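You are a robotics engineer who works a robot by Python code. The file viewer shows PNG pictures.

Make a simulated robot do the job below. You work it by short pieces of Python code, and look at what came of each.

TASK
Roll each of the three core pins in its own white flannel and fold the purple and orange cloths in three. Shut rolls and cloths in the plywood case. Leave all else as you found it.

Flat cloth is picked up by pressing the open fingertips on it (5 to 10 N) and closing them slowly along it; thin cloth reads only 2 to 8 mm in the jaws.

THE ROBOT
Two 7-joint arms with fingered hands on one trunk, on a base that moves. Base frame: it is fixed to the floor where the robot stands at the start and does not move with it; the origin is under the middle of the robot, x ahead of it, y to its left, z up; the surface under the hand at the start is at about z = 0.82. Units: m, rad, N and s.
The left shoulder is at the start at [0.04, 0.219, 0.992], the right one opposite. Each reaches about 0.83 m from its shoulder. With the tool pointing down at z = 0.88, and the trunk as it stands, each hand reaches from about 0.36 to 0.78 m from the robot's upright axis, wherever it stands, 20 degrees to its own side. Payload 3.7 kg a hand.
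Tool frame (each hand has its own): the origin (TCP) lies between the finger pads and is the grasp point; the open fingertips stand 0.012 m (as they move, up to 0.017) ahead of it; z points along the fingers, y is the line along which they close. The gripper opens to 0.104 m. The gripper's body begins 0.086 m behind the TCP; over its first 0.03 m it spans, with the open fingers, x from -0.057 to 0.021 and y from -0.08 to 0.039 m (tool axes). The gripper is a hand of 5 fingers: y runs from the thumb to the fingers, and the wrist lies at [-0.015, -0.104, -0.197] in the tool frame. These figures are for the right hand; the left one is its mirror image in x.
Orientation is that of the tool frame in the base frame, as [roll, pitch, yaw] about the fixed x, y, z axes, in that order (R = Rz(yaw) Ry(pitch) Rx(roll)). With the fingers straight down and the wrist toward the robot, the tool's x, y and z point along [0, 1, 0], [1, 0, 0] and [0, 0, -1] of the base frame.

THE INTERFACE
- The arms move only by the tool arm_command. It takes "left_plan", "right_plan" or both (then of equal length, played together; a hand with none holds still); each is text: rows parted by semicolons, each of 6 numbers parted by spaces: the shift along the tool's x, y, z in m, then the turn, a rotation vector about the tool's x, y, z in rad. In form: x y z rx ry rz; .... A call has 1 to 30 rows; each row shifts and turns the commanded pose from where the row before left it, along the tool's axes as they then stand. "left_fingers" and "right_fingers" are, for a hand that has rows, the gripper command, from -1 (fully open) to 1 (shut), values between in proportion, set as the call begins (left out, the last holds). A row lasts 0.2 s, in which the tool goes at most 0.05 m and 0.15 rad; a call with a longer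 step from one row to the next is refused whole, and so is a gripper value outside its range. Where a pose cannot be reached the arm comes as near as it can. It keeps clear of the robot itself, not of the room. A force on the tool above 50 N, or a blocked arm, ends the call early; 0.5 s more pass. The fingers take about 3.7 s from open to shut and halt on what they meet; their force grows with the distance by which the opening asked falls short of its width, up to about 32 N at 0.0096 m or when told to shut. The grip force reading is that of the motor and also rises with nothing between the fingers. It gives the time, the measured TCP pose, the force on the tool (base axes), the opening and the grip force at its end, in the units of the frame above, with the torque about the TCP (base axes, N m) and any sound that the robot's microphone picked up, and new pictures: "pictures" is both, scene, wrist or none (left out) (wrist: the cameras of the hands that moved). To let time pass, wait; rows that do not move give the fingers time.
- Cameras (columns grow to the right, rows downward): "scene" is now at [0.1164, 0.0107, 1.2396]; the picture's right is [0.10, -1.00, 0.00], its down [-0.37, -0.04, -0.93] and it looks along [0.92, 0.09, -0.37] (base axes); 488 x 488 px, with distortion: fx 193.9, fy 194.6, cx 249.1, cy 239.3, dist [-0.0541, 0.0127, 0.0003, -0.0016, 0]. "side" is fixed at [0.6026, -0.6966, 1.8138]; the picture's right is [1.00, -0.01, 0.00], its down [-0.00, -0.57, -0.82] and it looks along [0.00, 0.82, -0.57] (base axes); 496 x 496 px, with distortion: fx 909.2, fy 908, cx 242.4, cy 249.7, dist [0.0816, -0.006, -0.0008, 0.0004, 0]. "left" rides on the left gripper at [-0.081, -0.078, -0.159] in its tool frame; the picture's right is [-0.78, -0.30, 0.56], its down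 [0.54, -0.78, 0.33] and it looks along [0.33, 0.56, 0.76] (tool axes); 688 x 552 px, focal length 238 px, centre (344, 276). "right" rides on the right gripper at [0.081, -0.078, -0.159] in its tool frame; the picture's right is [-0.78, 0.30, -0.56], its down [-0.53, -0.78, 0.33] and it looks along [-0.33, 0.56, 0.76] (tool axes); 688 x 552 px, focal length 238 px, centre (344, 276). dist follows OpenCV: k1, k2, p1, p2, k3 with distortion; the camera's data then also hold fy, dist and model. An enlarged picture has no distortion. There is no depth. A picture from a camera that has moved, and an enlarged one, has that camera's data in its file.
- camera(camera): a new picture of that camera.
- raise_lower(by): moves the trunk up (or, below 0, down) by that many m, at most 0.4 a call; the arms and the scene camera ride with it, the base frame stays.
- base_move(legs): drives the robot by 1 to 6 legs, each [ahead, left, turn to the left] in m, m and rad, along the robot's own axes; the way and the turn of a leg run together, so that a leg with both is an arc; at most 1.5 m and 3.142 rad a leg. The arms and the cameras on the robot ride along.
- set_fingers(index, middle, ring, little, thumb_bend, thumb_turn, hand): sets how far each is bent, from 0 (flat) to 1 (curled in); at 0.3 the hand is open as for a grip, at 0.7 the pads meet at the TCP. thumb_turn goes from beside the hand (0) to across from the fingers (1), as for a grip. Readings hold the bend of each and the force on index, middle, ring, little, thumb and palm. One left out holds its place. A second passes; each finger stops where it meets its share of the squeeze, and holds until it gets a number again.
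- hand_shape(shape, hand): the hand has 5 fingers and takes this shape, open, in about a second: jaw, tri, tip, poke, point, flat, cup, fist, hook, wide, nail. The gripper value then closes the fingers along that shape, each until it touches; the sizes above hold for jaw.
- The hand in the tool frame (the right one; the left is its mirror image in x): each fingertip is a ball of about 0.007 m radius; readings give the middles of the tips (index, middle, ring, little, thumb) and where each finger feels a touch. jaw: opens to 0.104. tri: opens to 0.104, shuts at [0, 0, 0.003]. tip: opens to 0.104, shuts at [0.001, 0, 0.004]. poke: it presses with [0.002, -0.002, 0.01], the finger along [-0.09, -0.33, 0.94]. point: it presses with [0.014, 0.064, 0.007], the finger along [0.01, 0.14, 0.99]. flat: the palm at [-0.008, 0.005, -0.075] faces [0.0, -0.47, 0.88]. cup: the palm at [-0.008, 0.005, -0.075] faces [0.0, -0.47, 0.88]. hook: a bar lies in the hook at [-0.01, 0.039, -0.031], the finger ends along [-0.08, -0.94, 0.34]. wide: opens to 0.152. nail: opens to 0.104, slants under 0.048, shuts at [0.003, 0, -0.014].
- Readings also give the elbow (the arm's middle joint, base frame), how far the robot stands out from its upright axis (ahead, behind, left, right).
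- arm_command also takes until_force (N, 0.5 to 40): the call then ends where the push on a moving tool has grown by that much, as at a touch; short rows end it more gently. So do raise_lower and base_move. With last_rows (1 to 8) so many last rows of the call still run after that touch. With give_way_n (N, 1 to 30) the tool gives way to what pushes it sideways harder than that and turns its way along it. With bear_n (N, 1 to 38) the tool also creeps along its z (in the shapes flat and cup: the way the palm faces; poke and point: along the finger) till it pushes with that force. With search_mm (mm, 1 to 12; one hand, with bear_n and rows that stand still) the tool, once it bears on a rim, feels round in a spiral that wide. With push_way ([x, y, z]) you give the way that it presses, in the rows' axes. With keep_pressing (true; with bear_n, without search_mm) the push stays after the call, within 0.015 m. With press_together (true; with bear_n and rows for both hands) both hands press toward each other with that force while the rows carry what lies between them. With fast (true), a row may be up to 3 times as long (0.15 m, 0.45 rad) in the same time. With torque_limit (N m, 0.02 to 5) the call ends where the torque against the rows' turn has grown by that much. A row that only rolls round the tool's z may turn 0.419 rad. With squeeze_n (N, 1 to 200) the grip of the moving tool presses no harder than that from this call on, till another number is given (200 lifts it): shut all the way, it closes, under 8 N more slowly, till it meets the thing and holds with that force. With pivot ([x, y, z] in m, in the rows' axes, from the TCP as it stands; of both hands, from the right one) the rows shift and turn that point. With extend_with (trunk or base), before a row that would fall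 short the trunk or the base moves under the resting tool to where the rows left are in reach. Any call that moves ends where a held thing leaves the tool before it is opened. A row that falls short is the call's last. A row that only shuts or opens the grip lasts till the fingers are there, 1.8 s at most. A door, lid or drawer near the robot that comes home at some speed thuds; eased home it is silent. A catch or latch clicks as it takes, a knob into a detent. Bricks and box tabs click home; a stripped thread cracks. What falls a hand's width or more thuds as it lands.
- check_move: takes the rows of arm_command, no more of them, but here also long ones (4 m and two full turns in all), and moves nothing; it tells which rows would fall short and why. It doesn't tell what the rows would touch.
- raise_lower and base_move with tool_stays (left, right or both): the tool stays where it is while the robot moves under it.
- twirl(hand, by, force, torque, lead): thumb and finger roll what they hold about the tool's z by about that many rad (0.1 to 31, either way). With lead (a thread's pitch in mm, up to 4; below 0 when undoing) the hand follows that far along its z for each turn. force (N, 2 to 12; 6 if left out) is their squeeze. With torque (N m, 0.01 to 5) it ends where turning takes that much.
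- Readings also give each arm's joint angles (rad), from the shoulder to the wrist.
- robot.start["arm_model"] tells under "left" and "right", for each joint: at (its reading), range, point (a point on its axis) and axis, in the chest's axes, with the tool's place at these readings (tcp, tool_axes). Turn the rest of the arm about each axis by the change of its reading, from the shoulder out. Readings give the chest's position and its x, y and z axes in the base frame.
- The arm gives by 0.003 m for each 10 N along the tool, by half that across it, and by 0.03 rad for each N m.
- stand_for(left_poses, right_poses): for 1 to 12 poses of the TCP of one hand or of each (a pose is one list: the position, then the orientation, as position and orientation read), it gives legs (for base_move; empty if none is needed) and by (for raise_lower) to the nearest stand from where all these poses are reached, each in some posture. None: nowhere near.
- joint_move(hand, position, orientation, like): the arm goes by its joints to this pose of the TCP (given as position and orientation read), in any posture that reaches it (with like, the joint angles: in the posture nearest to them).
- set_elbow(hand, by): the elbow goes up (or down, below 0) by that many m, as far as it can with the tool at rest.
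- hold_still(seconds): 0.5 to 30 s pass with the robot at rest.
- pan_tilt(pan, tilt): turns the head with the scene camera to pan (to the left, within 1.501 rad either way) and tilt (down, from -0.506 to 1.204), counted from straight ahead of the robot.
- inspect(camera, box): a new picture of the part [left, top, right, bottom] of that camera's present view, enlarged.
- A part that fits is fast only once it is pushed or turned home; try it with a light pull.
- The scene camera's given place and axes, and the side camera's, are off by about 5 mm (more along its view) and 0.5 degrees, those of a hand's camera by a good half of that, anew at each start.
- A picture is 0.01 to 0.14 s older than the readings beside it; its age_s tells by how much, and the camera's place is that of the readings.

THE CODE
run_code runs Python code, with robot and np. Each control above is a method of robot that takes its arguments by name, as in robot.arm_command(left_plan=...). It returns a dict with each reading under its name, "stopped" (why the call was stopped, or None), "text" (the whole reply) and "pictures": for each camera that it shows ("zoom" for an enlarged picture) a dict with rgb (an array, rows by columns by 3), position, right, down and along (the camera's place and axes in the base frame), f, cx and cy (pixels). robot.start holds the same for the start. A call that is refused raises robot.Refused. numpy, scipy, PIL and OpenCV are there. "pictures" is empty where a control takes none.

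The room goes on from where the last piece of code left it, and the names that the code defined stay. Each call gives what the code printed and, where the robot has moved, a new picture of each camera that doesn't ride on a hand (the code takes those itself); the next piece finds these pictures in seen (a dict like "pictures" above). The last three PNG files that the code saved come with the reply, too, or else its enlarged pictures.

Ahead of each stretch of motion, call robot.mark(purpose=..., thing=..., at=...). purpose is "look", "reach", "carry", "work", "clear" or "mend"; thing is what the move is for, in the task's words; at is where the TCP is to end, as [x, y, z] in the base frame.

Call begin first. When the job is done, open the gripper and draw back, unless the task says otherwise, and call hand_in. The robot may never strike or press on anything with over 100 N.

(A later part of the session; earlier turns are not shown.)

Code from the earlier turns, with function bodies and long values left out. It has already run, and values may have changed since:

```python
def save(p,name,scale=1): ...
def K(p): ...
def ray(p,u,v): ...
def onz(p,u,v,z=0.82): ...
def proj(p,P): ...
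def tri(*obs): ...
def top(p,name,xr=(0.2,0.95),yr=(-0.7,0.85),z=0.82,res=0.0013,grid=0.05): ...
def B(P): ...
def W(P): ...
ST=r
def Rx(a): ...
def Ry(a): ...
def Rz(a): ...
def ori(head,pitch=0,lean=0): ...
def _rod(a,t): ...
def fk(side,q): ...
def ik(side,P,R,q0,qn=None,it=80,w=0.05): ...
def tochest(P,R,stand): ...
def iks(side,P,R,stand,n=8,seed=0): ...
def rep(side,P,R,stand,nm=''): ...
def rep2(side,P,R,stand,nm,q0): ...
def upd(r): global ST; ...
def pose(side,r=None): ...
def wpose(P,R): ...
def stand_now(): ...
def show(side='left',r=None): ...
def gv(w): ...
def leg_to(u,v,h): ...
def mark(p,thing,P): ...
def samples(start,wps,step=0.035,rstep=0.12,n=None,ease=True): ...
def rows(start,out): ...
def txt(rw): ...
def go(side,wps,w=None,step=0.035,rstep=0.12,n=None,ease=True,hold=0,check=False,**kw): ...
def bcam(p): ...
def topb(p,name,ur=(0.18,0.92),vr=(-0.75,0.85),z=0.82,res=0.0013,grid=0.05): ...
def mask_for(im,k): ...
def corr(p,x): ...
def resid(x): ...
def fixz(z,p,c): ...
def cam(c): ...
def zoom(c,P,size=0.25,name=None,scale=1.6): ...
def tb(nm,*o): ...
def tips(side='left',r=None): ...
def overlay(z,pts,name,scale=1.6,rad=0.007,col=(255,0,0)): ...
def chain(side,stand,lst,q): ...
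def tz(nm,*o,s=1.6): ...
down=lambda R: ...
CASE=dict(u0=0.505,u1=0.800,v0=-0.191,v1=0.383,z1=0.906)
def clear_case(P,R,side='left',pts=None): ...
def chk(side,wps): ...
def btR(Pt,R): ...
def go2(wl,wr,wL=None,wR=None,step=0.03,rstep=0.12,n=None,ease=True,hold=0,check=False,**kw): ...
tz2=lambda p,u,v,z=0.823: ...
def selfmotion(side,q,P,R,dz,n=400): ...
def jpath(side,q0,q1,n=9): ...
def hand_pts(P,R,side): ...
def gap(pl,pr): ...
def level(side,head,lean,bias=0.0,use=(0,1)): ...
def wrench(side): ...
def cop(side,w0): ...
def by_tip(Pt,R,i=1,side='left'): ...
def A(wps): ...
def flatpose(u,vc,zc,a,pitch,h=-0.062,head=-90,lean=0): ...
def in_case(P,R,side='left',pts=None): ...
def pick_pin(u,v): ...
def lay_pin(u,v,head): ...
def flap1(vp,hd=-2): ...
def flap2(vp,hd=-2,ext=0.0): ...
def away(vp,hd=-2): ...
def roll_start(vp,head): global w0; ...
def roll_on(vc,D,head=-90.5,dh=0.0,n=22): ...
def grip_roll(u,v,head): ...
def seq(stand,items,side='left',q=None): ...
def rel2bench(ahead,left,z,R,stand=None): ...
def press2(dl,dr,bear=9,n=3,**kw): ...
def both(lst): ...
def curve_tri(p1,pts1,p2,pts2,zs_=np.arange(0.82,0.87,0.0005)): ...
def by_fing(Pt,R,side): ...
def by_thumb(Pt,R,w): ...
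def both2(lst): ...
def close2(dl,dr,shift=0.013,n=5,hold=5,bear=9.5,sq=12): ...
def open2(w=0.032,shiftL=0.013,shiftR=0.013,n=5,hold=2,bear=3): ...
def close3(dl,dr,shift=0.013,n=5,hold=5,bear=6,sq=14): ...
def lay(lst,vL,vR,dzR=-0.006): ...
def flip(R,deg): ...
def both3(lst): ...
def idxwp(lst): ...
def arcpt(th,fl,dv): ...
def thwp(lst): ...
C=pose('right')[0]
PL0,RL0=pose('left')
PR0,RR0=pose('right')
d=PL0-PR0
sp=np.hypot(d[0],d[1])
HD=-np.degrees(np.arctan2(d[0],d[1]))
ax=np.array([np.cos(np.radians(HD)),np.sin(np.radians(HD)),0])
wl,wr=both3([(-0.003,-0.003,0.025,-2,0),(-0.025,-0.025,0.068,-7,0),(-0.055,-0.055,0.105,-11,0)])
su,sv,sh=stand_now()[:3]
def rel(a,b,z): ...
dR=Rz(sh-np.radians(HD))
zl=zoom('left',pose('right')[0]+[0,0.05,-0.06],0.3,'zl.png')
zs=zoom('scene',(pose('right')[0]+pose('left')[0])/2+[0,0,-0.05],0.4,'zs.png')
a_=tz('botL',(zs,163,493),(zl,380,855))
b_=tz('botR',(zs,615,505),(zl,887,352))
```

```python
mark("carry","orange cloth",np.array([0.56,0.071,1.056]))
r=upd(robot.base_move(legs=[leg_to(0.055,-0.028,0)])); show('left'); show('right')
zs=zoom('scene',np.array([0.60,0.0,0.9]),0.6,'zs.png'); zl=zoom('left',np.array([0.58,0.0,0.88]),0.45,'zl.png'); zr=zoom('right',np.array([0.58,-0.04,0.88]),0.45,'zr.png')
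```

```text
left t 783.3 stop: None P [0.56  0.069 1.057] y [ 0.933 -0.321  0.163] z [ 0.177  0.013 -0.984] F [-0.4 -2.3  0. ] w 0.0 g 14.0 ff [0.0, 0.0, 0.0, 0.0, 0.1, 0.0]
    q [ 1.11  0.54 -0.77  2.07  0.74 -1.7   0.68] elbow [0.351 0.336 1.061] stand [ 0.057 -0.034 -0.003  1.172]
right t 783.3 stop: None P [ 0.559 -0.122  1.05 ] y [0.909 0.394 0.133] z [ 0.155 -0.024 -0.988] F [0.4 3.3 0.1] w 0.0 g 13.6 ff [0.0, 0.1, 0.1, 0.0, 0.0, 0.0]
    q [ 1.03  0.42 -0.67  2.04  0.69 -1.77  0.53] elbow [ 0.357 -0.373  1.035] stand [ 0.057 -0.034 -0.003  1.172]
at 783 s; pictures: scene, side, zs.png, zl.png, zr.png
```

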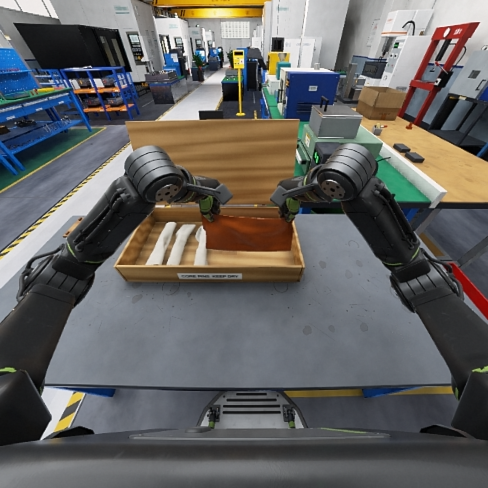

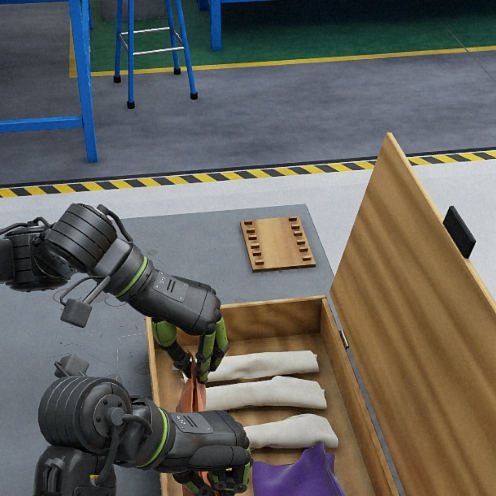

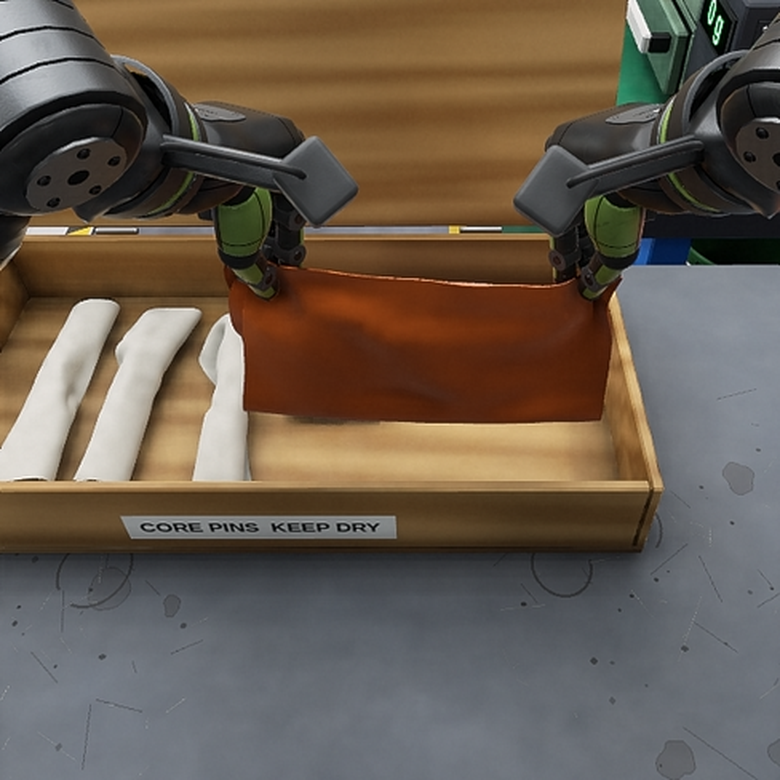

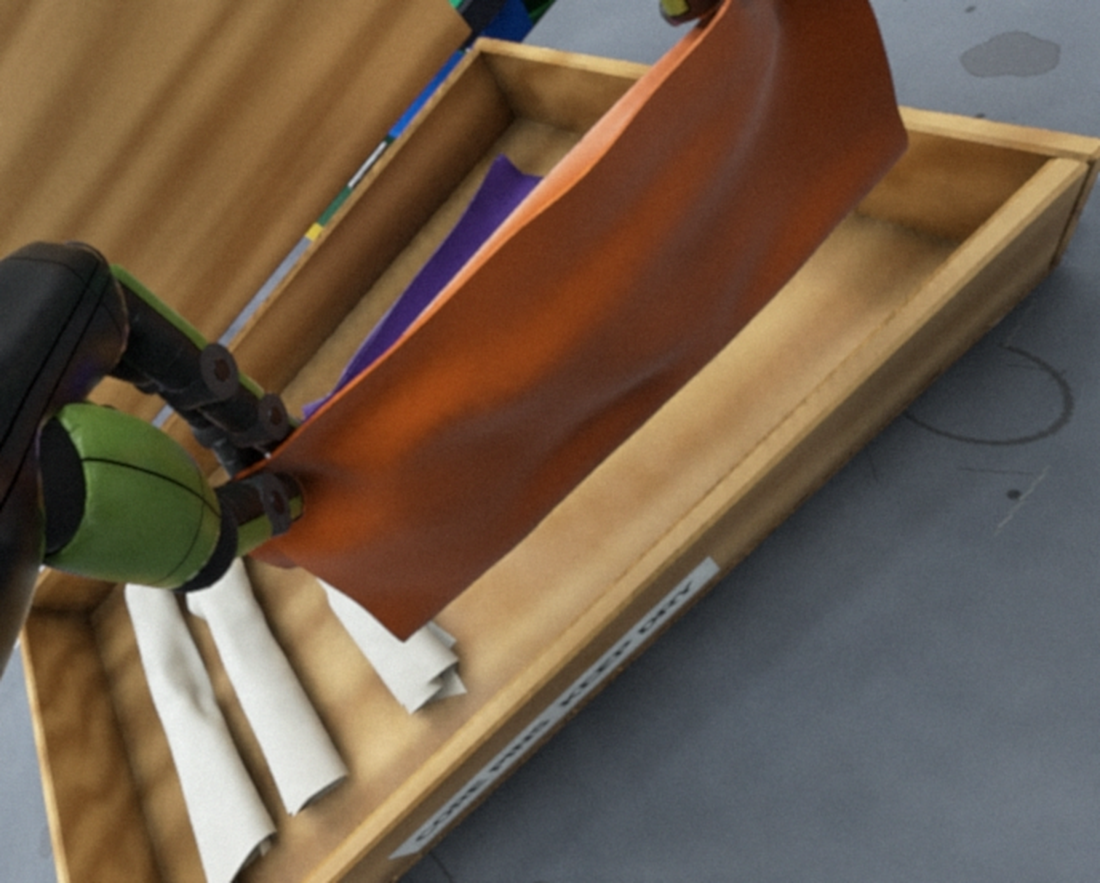

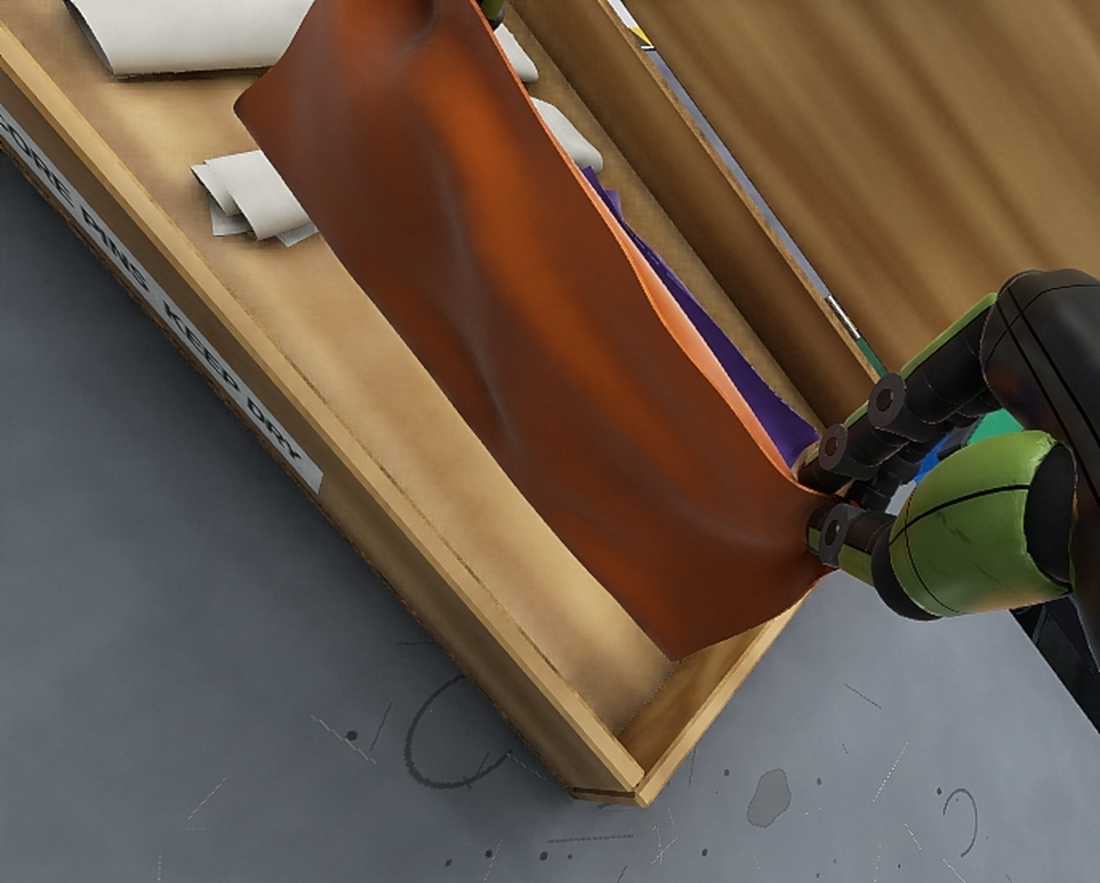

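```python
tz('inner FR',(zs,646,482),(zl,1052,157),(zr,618,738))
tz('botL',(zs,244,409),(zl,404,641),(zr,235,108)); tz('botR',(zs,601,420),(zl,906,145),(zr,675,660))
tz('roll corner',(zl,458,642),(zr,288,246))
print([B(onz(zr,x/1.6,y/1.6,0.906)).round(3) for x,y in [(618,738),(320,400),(130,190),(790,605)]])
HD=0; ax=np.array([1.,0,0]); lat=np.array([0,1.,0])
pl,rl=pose('left'); pr,rr=pose('right'); RL0=flip(rl,12); RR0=flip(rr,12)
for a in (-8,):
    for vR in (-0.122,-0.116):
        w1,w2=lay([(0.64,0.864,a)],vR+0.189,vR); print(vR,in_case(*w1[0],'left'),in_case(*w2[0],'right'))
```

```text
inner FR [ 0.509 -0.173  0.912] [0.0081, 0.0063, 0.0119]
botL [0.53  0.097 0.962] [0.0026, 0.0014, 0.0015]
botR [ 0.533 -0.147  0.947] [0.0018, 0.0027, 0.0012]
roll corner [0.559 0.115 0.84 ] [0.0003, 0.0003]
[array([ 0.511, -0.162,  0.906]), array([0.509, 0.016, 0.906]), array([0.507, 0.113, 0.906]), array([ 0.614, -0.186,  0.906])]
-0.122 {'front': 0.053, 'back': 0.095, 'right': 0.201, 'left': 0.249, 'lid': 0.095} {'front': 0.055, 'back': 0.095, 'right': 0.006, 'left': 0.436, 'lid': 0.093}
-0.116 {'front': 0.053, 'back': 0.095, 'right': 0.206, 'left': 0.243, 'lid': 0.095} {'front': 0.055, 'back': 0.095, 'right': 0.012, 'left': 0.431, 'lid': 0.093}
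at 783 s; pictures: none, as the robot has not moved
```

```python
lst=[(0.561,1.00,-12),(0.562,0.950,-10),(0.600,0.927,-2),(0.624,0.899,10),(0.635,0.872,18)]
wl,wr=lay(lst,0.073,-0.116)
print(go2(wl,wr,n=14,check=True)[:80]); print([in_case(*w,'right') for w in wr[-2:]], gap(wl[-1],wr[-1]))
mark("carry","orange cloth",wl[-1][0])
go2(wl,wr,n=15)
zs=zoom('scene',np.array([0.62,0.0,0.85]),0.42,'zs.png'); zl=zoom('left',np.array([0.6,-0.01,0.85]),0.34,'zl.png'); zr=zoom('right',np.array([0.6,-0.04,0.85]),0.34,'zr.png')
```

```text
every row is in reach
left fingertips at the last pose, as now bent (base frame)
[{'front': 0.077, 'back': 0.102, 'right': 0.023, 'left': 0.45, 'lid': 0.106}, {'front': 0.085, 'back': 0.077, 'right': 0.012, 'left': 0.444, 'lid': 0.082}] (0.04, 30, 30)
left t 786.8 stop: None P [0.635 0.072 0.872] y [ 0.89  -0.322 -0.324] z [-0.338  0.013 -0.941] F [-0.5 -2.3 -0.8] w 0.0 g 13.7 ff [0.1, 0.0, 0.0, 0.1, 0.0, 0.0]
    q [ 1.05  0.32 -0.87  1.21  0.9  -1.49  0.32] elbow [0.367 0.271 1.032] stand [ 0.057 -0.034 -0.003  1.172]
     ["left joints allow a turn about the tool's z of: [1.047, -1.571]", "right joints allow a turn about the tool's z of: [1.396, -0.873]"]
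right t 786.8 stop: None P [ 0.635 -0.116  0.866] y [ 0.852  0.397 -0.341] z [-0.361 -0.027 -0.932] F [-0.3  0.   0.1] w 0.0 g 13.9 ff [0.1, 0.1, 0.0, 0.0, 0.0, 0.0]
    q [ 1.02  0.22 -0.76  1.13  0.83 -1.53  0.2 ] elbow [ 0.37  -0.309  1.021] stand [ 0.057 -0.034 -0.003  1.172]
     ["left joints allow a turn about the tool's z of: [1.047, -1.571]", "right joints allow a turn about the tool's z of: [1.396, -0.873]"]
at 787 s; pictures: scene, side, zs.png, zl.png, zr.png
```

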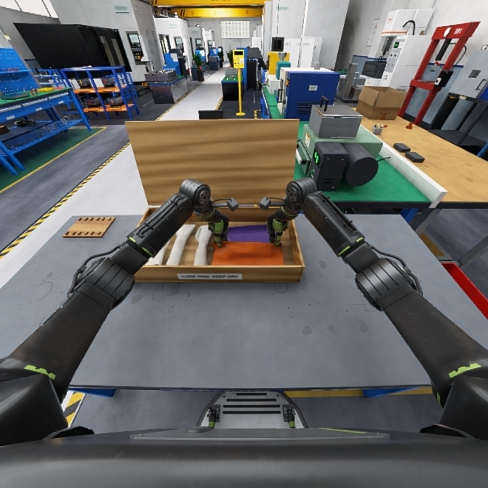

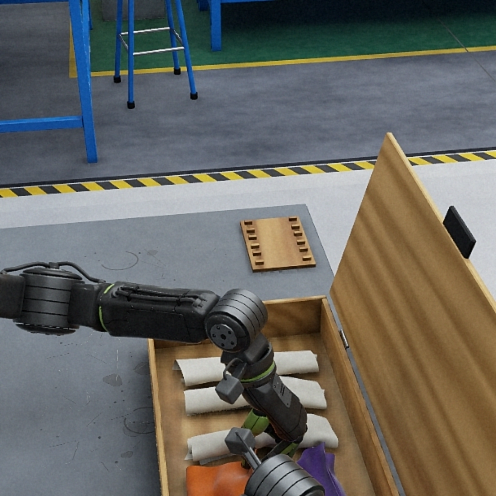

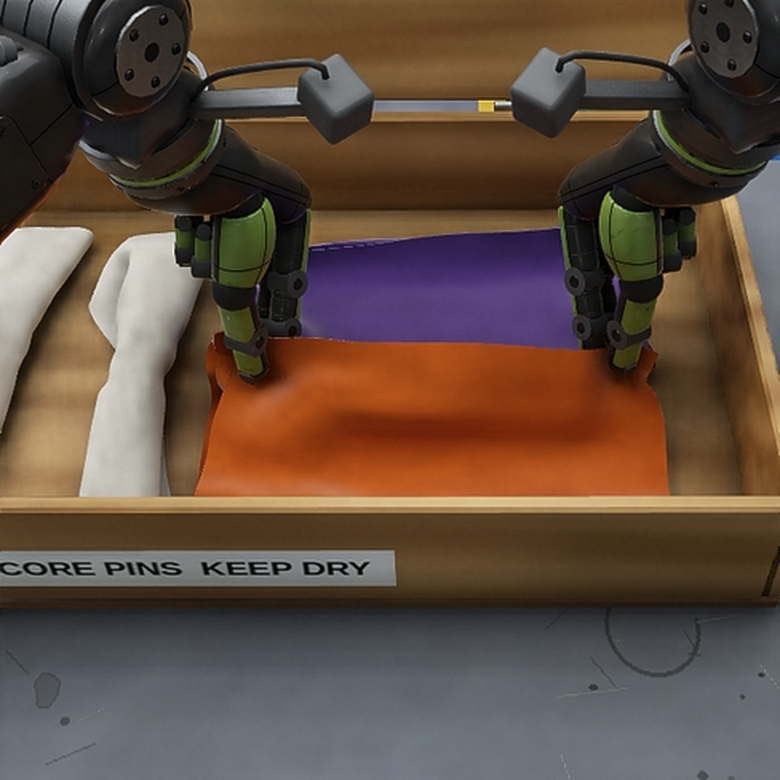

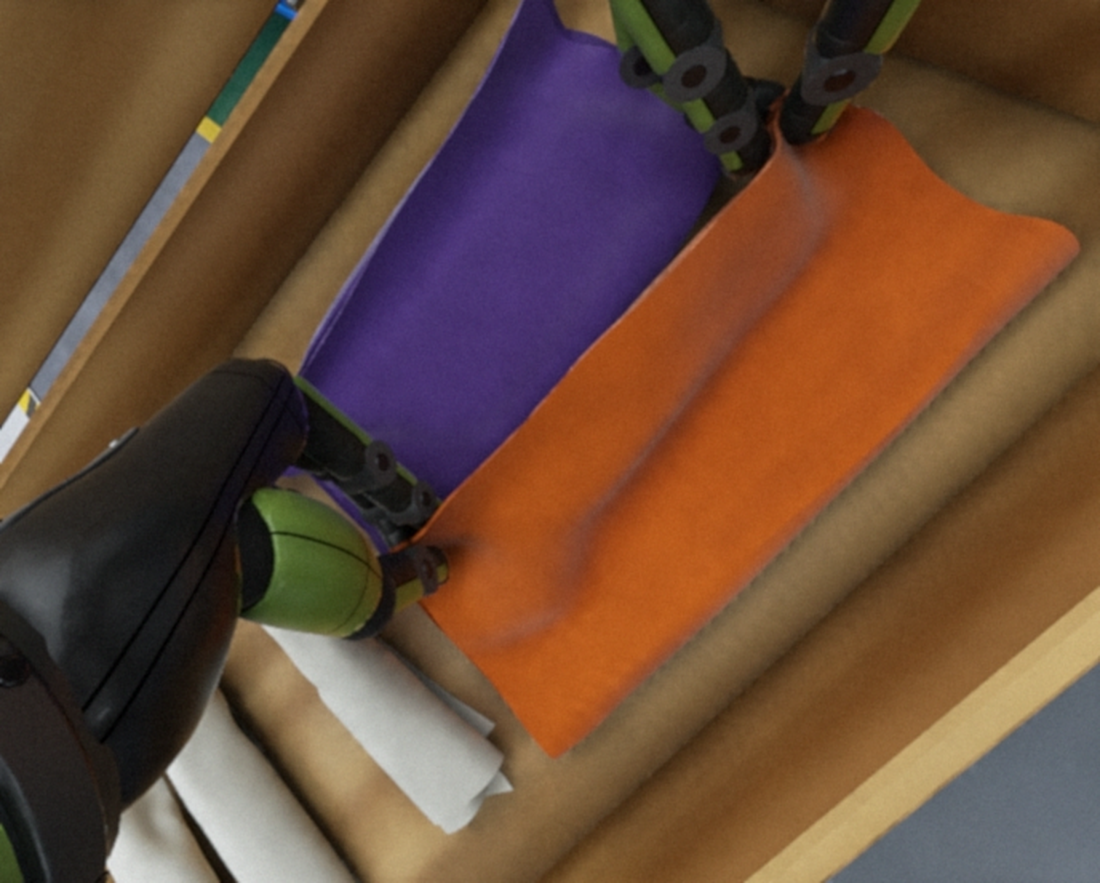

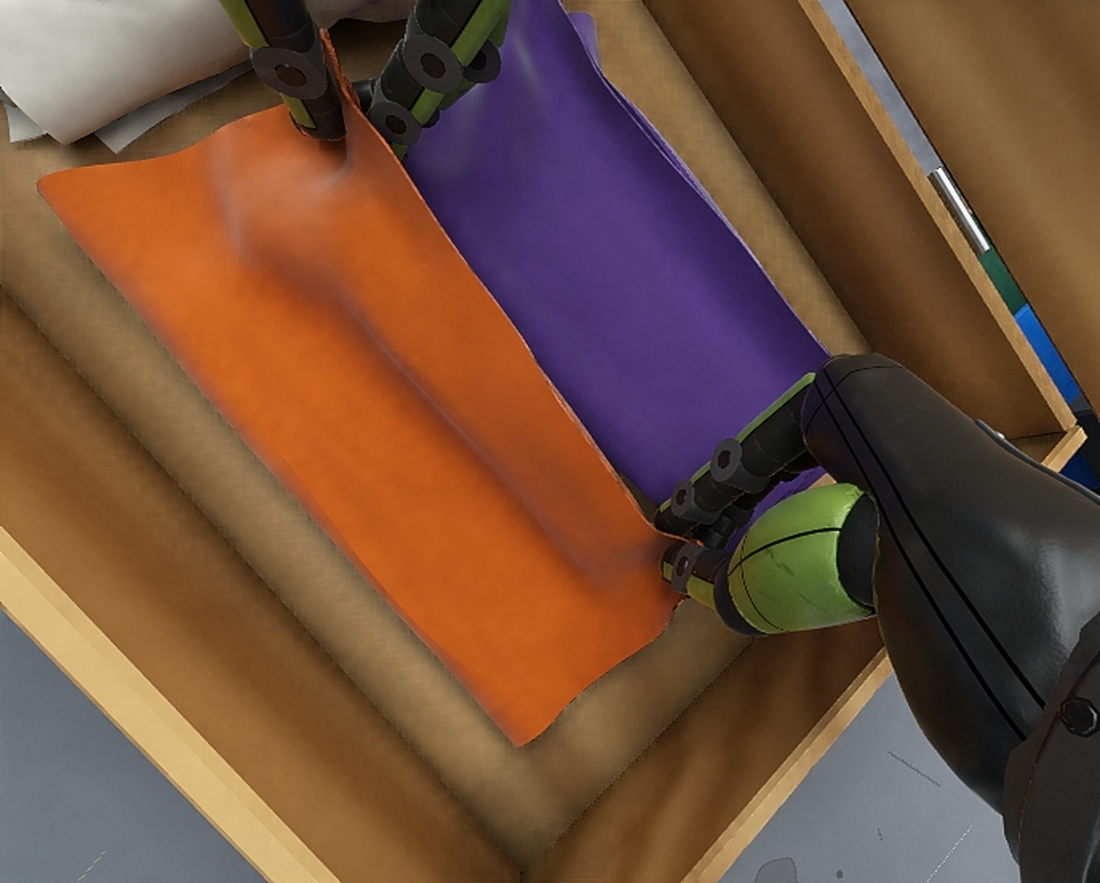

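```python
wl,wr=lay([(0.644,0.878,18),(0.648,0.90,14),(0.645,0.935,8)],0.073,-0.114)
mark("clear","orange cloth",wl[-1][0])
a={}
for side,w in (('left',wl),('right',wr)):
    s=pose(side); a[side+'_plan']=txt(np.vstack([np.zeros((4,6)),rows(s,samples(s,w,0.03,0.12,6,True))]))
upd(robot.arm_command(**a,left_fingers=gv(0.02),right_fingers=gv(0.02)));show('left');show('right')
zs=zoom('scene',np.array([0.62,0.0,0.85]),0.42,'zs.png'); zl=zoom('left',np.array([0.62,-0.01,0.85]),0.34,'zl.png'); zr=zoom('right',np.array([0.62,-0.0,0.85]),0.36,'zr.png')
```

```text
left t 790.4 stop: None P [0.645 0.073 0.935] y [ 0.932 -0.323 -0.165] z [-0.169  0.015 -0.985] F [-0.5 -0.1 -0.5] w 0.0211 g 0.0 ff [0.1, 0.1, 0.1, 0.1, 0.1, 0.1]
    q [ 1.1   0.39 -0.86  1.41  0.86 -1.5   0.4 ] elbow [0.367 0.291 1.048] stand [ 0.057 -0.034 -0.003  1.172]
     ["left joints allow a turn about the tool's z of: [1.222, -1.92]", "right joints allow a turn about the tool's z of: [1.745, -1.222]"]
right t 790.4 stop: None P [ 0.645 -0.115  0.928] y [ 0.901  0.391 -0.189] z [-0.196 -0.024 -0.98 ] F [-0.3 -1.1  0.2] w 0.0215 g 0.1 ff [0.0, 0.0, 0.0, 0.1, 0.0, 0.1]
    q [ 1.05  0.26 -0.74  1.33  0.77 -1.55  0.28] elbow [ 0.372 -0.323  1.031] stand [ 0.057 -0.034 -0.003  1.172]
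     ["left joints allow a turn about the tool's z of: [1.222, -1.92]", "right joints allow a turn about the tool's z of: [1.745, -1.222]"]
at 790 s; pictures: scene, side, zs.png, zl.png, zr.png
```

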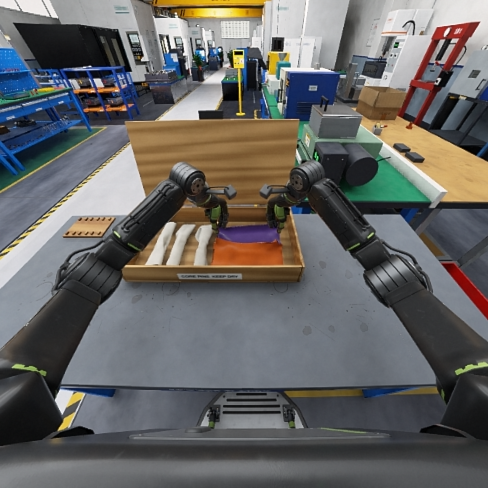

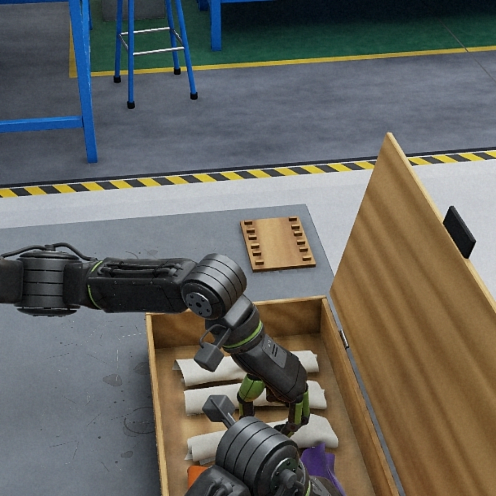

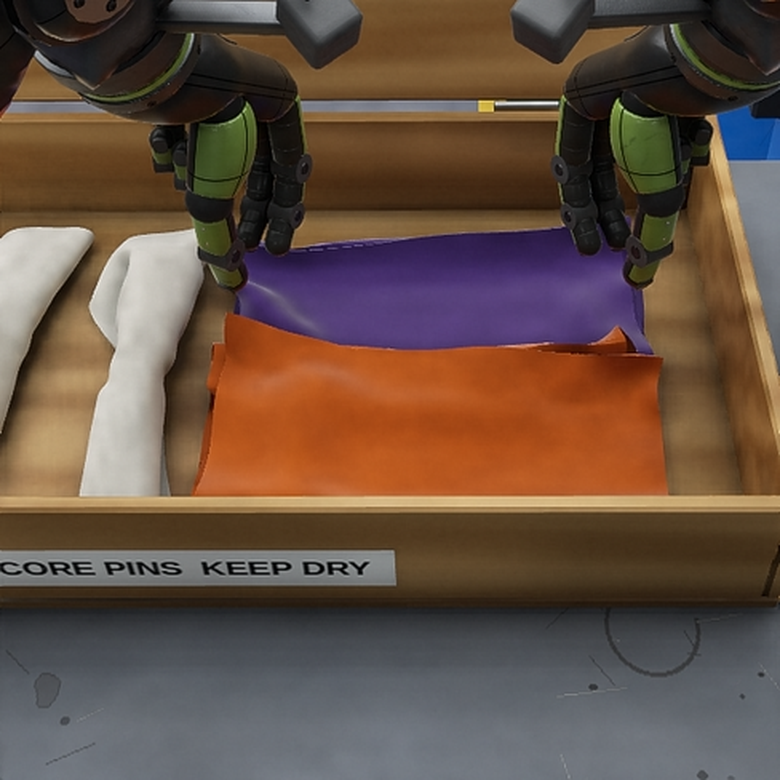

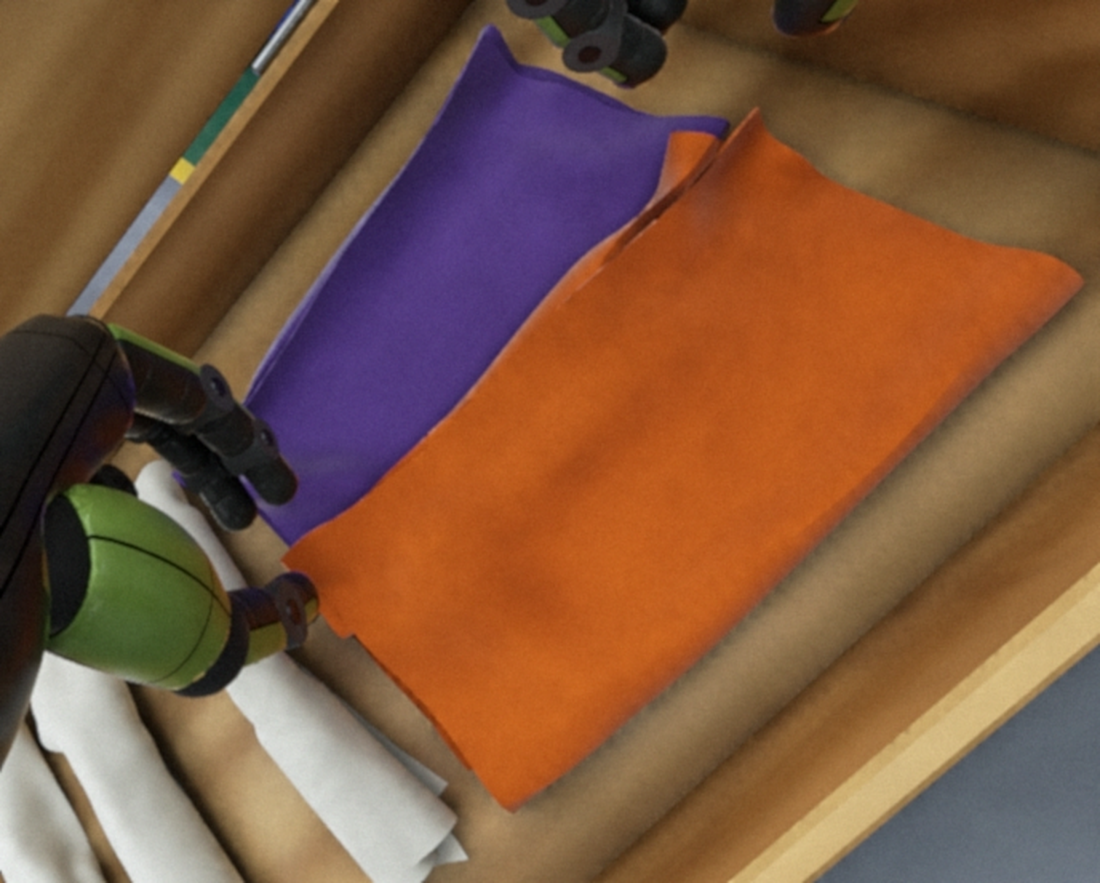

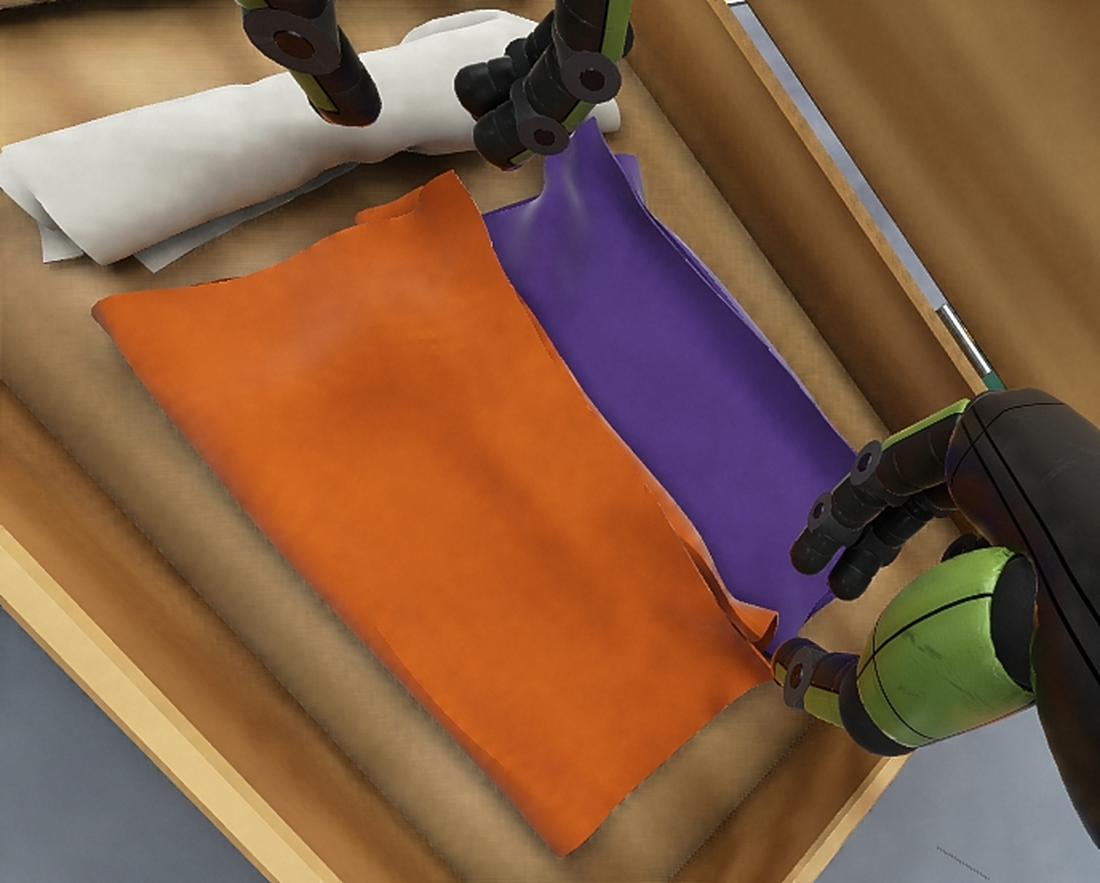

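```python
tz('topL',(zs,227,314),(zl,283,560),(zr,453,170)); tz('topR',(zs,662,359),(zl,755,107)); tz('loopR',(zs,619,327),(zr,777,612))
tz('nearL',(zl,513,812),(zr,92,312)); tz('nearR',(zl,1083,283),(zr,563,856)); tz('purpL',(zr,592,118),(zl,175,478)); tz('purpR',(zl,490,26),(zs,630,213))
T=np.array([0.885,0.096,1.205])
ta=zoom('scene',T,0.2,'ta.png'); tb=zoom('side',T,0.2,'tb.png'); tc=zoom('scene',np.array([0.85,0.096,1.08]),0.75,'tc.png')
```

```text
topL [0.66  0.095 0.872] [0.0024, 0.0015, 0.0018]
topR [ 0.648 -0.152  0.847] [0.0026, 0.0026]
loopR [ 0.66  -0.124  0.859] [0.0016, 0.0016]
nearL [0.544 0.099 0.852] [0.0012, 0.0012]
nearR [ 0.541 -0.139  0.848] [0.0012, 0.0012]
purpL [0.737 0.114 0.856] [0.0009, 0.0009]
purpR [ 0.764 -0.143  0.854] [0.0012, 0.0012]
at 790 s; pictures: ta.png, tb.png, tc.png
```

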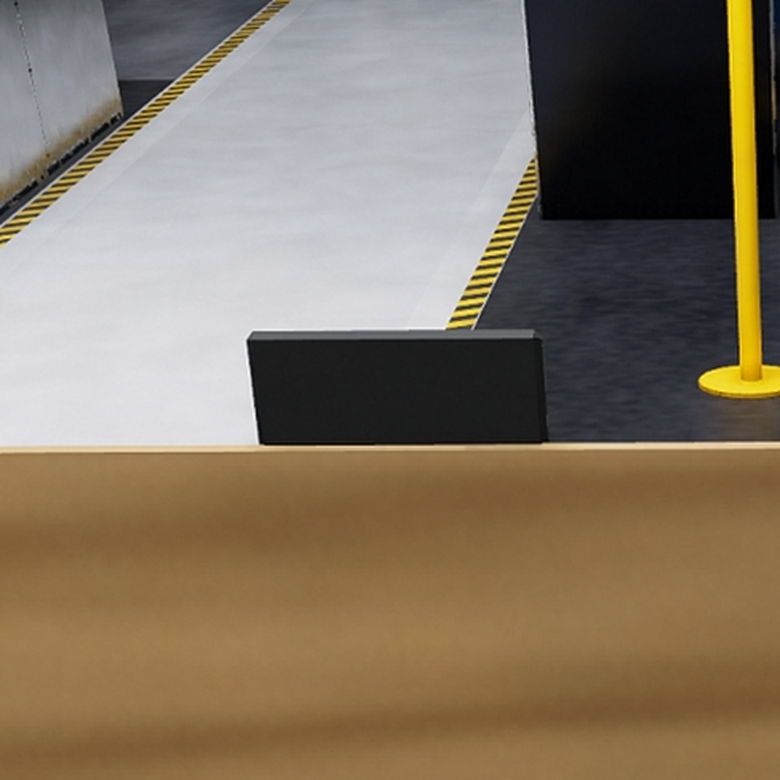

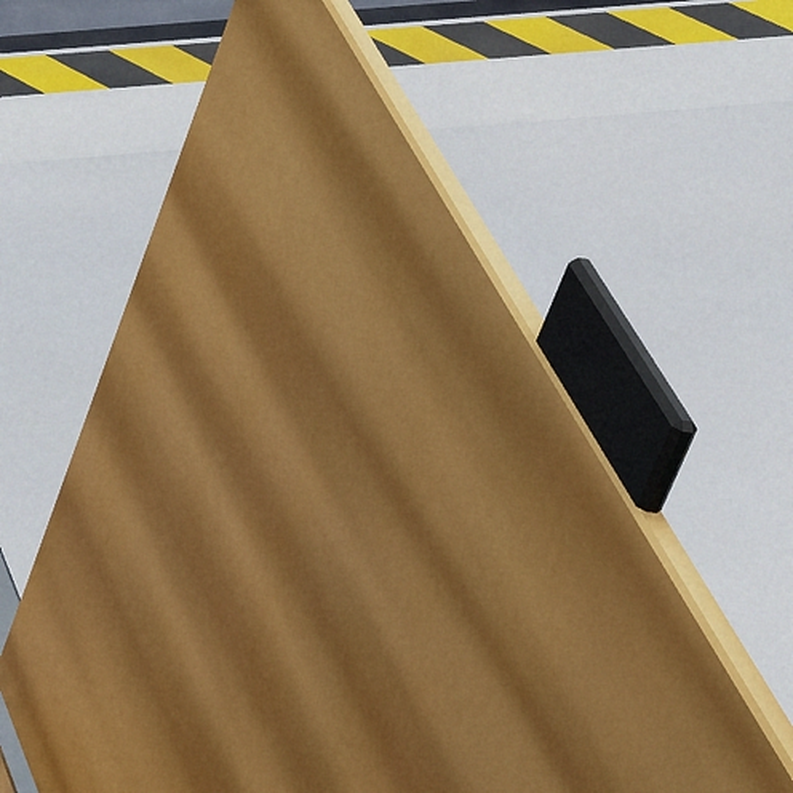

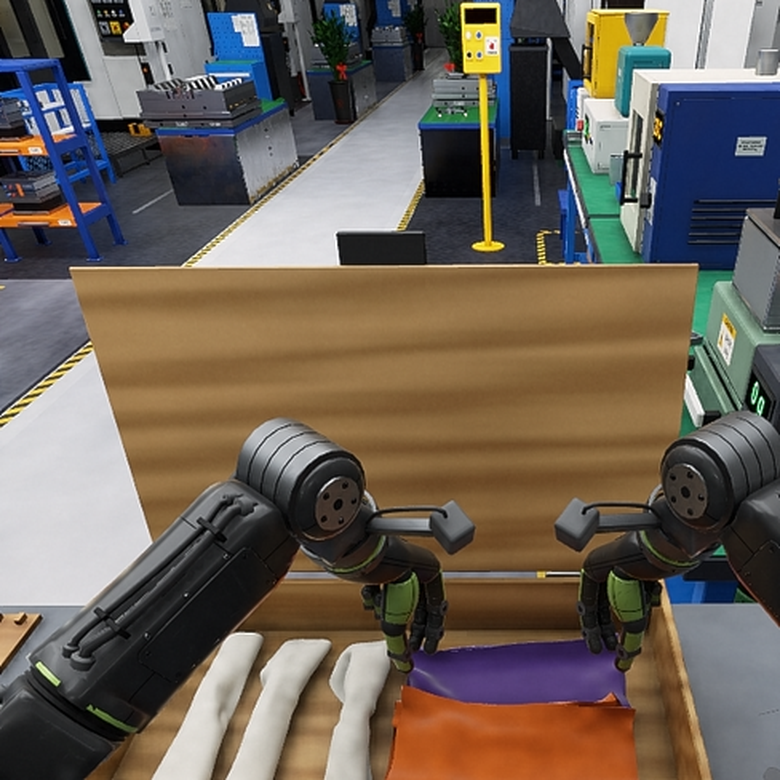

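```python
a1=tz('tab TL',(ta,250,334),(tb,578,260)); a2=tz('tab TR',(ta,539,333),(tb,688,427)); a3=tz('tab BR',(ta,547,443),(tb,651,511)); a4=tz('tab BL',(ta,259,444),(tb,538,343))
td=zoom('side',np.array([0.86,0.383,1.06]),0.45,'td.png')
h1=tz('hinge a',(zl,256,71),(zr,943,308),(zs,495,105))
print(CASE)
te=zoom('side',np.array([0.80,0.33,0.91]),0.16,'te.png'); tf=zoom('right',np.array([0.80,-0.10,0.91]),0.2,'tf.png')
```

```text
tab TL [0.886 0.135 1.221] [0.0006, 0.0006]
tab TR [0.887 0.057 1.221] [0.0008, 0.0008]
tab BR [0.881 0.057 1.197] [0.001, 0.001]
tab BL [0.879 0.136 1.197] [0.0001, 0.0001]
hinge a [ 0.809 -0.057  0.903] [0.0033, 0.0022, 0.0023]
{'u0': 0.505, 'u1': 0.8, 'v0': -0.191, 'v1': 0.383, 'z1': 0.906}
at 790 s; pictures: td.png, te.png, tf.png
```

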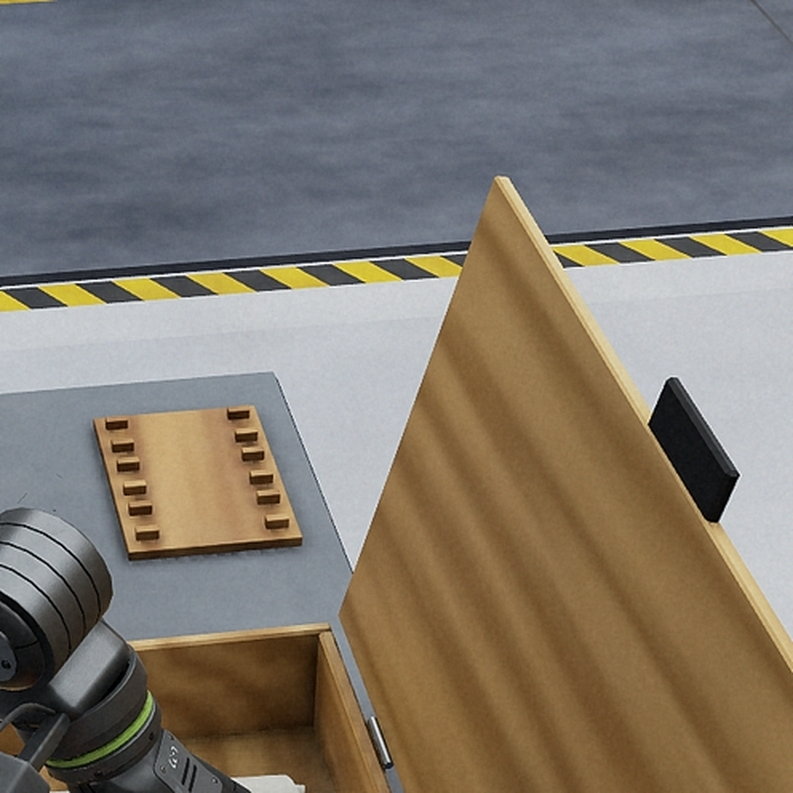

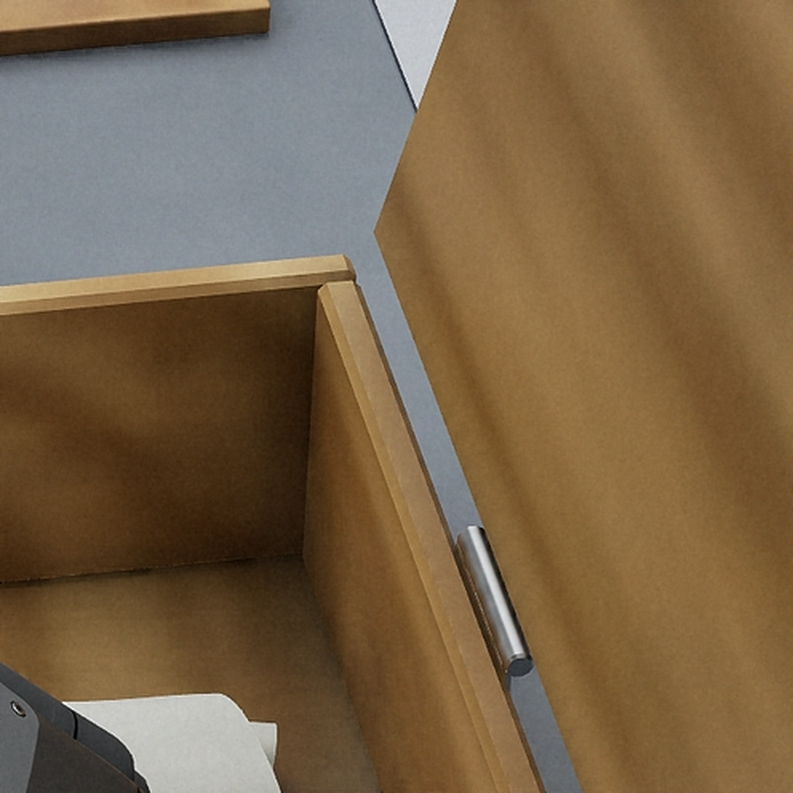

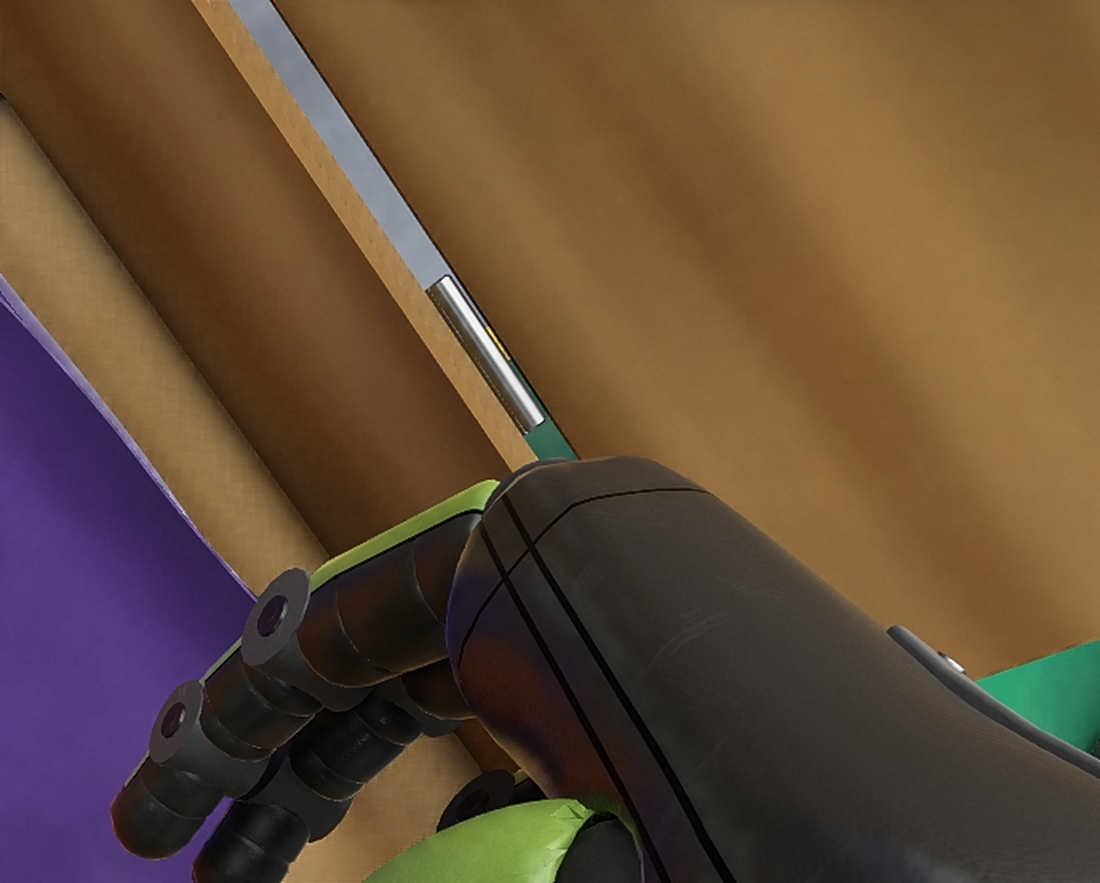

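```python
HU,HZ=0.805,0.9055
def lidpt(th,rho,n,v=0.096):
    t=np.radians(th); return np.array([HU-rho*np.cos(t)+n*np.sin(t),v,HZ+rho*np.sin(t)+n*np.cos(t)])
print(stand_now())
for stand,p0,p1,h0,h1 in [((0.057,-0.034,0,1.172),-18,-60,0,-15),((0.057,-0.034,0,1.30),-15,-60,0,-15),((0.057,-0.034,0,1.38),-12,-60,0,-15)]:
    its=[]
    for th in (104,90,70,45,20,0):
        f=(104-th)/104; R=Ry(np.radians(p0+(p1-p0)*f))@ori(h0+(h1-h0)*f,0)
        its.append((str(th),lidpt(th,0.312,0.004),R))
    seq(stand,its,'left',np.array(ST['left_joints']) if 'left_joints' in ST else None)
print([k for k in ST.keys()])
print(robot.start['arm_model']['left'])
```

```text
(np.float64(0.05702995204424359), np.float64(-0.033693984178652374), -0.0030000000000000027, 1.172)
(0.057, -0.034, 0, 1.172)
  104        [ 1.74  0.02 -0.97  0.35  0.72 -1.    0.33] err 0.066 elbow [0.41 0.17 1.24] low 1.1892
  90         [ 1.62  0.17 -0.8   0.84  0.56 -1.2   0.42] err 0.000 elbow [0.41 0.22 1.2 ] low 1.1977
  70         [ 1.38  0.46 -0.8   1.66  0.49 -1.42  0.68] err 0.000 elbow [0.38 0.31 1.13] low 1.178
  45         [ 1.01  0.65 -0.78  2.28  0.2  -1.49  0.84] err 0.000 elbow [0.33 0.36 1.05] low 1.1045
  20         [ 0.43  0.77 -0.9   2.48 -0.49 -1.21  0.99] err 0.000 elbow [0.21 0.39 0.96] low 0.9897
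  0          [ 0.21  0.82 -1.1   2.22 -1.17 -1.03  1.44] err 0.000 elbow [0.15 0.4  0.95] low 0.879
(0.057, -0.034, 0, 1.3)
  104        [ 1.64 -0.1  -1.09  0.05  0.9  -0.77  0.22] err 0.043 elbow [0.41 0.13 1.33] low 1.1902
  90         [ 2.52 -0.25  2.55  1.45  2.6  -0.06  0.77] err 0.528 elbow [0.29 0.11 1.54] low 1.1985
  70         [ 2.4  -0.38  2.55  1.89  2.77  0.62  0.96] err 0.299 elbow [0.31 0.08 1.51] low 1.1786
  45         [ 2.29 -0.38  2.55  2.4   2.84  1.27  0.58] err 0.252 elbow [0.33 0.08 1.49] low 1.1048
  20         [ 1.85 -0.38  2.55  2.36  2.84  1.89  0.05] err 0.253 elbow [0.39 0.08 1.37] low 0.9898
  0          [ 1.4  -0.19  2.55  1.96  2.84  1.99 -0.22] err 0.317 elbow [0.4  0.13 1.23] low 0.879
(0.057, -0.034, 0, 1.38)
  104        [ 1.52 -0.1  -1.22  0.05  1.01 -0.7   0.25] err 0.051 elbow [0.41 0.13 1.37] low 1.1912
  90         [ 1.84  0.12  1.2   0.05  2.84 -1.99 -2.6 ] err 1.541 elbow [0.4  0.24 1.47] low 1.1993
  70         [ 0.89  0.46 -0.77  1.71  0.19 -1.18  0.73] err 0.000 elbow [0.33 0.31 1.21] low 1.1791
  45         [ 0.51  0.68 -0.92  2.11 -0.31 -1.08  1.06] err 0.000 elbow [0.23 0.37 1.16] low 1.1051
  20         [ 0.2   0.71 -1.1   1.94 -1.15 -0.95  1.6 ] err 0.000 elbow [0.15 0.38 1.14] low 0.9899
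  0          [ 0.17  0.54 -1.24  1.4  -1.69 -1.09  2.11] err 0.000 elbow [0.15 0.33 1.1 ] low 0.879
['stopped', 'text', 't', 'left_position', 'left_orientation', 'left_ft_force', 'left_moment', 'left_grip_width', 'left_grasp_force', 'left_shape', 'left_bend', 'left_finger forces', 'left_fingertips', 'left_joint angles', 'left_elbow', 'right_position', 'right_orientation', 'right_ft_force', 'right_moment', 'right_grip_width', 'right_grasp_force', 'right_shape', 'right_bend', 'right_finger forces', 'right_fingertips', 'right_joint angles', 'right_elbow', "left joints allow a turn about the tool's z of", "right joints allow a turn about the tool's z of", 'trunk travel left (down, up)', 'robot x, y, heading', 'stands out', 'chest position', 'chest axes', 'head pan, tilt', 'pictures']
{'at': [-0.39881, 2.47558, 1.34949, 1.17914, 1.90904, -1.83068, 0.50231], 'range': [[-1.15192, 2.96706], [-0.40143, 2.56563], [-2.56563, 2.56563], [0.03491, 2.51327], [-2.86234, 2.86234], [-2.00713, 2.00713], [-3.00197, 3.00197]], 'point': [[0.0394, 0.1495, 0.0008], [0.0394, 0.218, 0.0009], [0.0684, 0.2767, 0.0699], [0.1449, 0.3984, 0.2404], [0.1958, 0.3712, 0.3168], [0.2993, 0.2768, 0.4584], [0.3324, 0.277, 0.4144]], 'axis': [[0.0, -1.0, -0.0012], [0.9218, 0.0004, -0.3878], [-0.3049, -0.617, -0.7255], [0.8466, 0.1732, -0.5032], [-0.5195, 0.474, -0.7109], [-0.3898, -0.8719, -0.2965], [-0.6014, -0.0029, 0.799]], 'slides': [False, False, False, False, False, False, False], 'tcp': [0.4035, 0.2628, 0.2609], 'tool_axes': [[0.0058, 1.0, 0.0079], [1.0, -0.0058, -0.0006], [-0.0005, 0.0079, -1.0]]}
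at 790 s; pictures: none, as the robot has not moved
```

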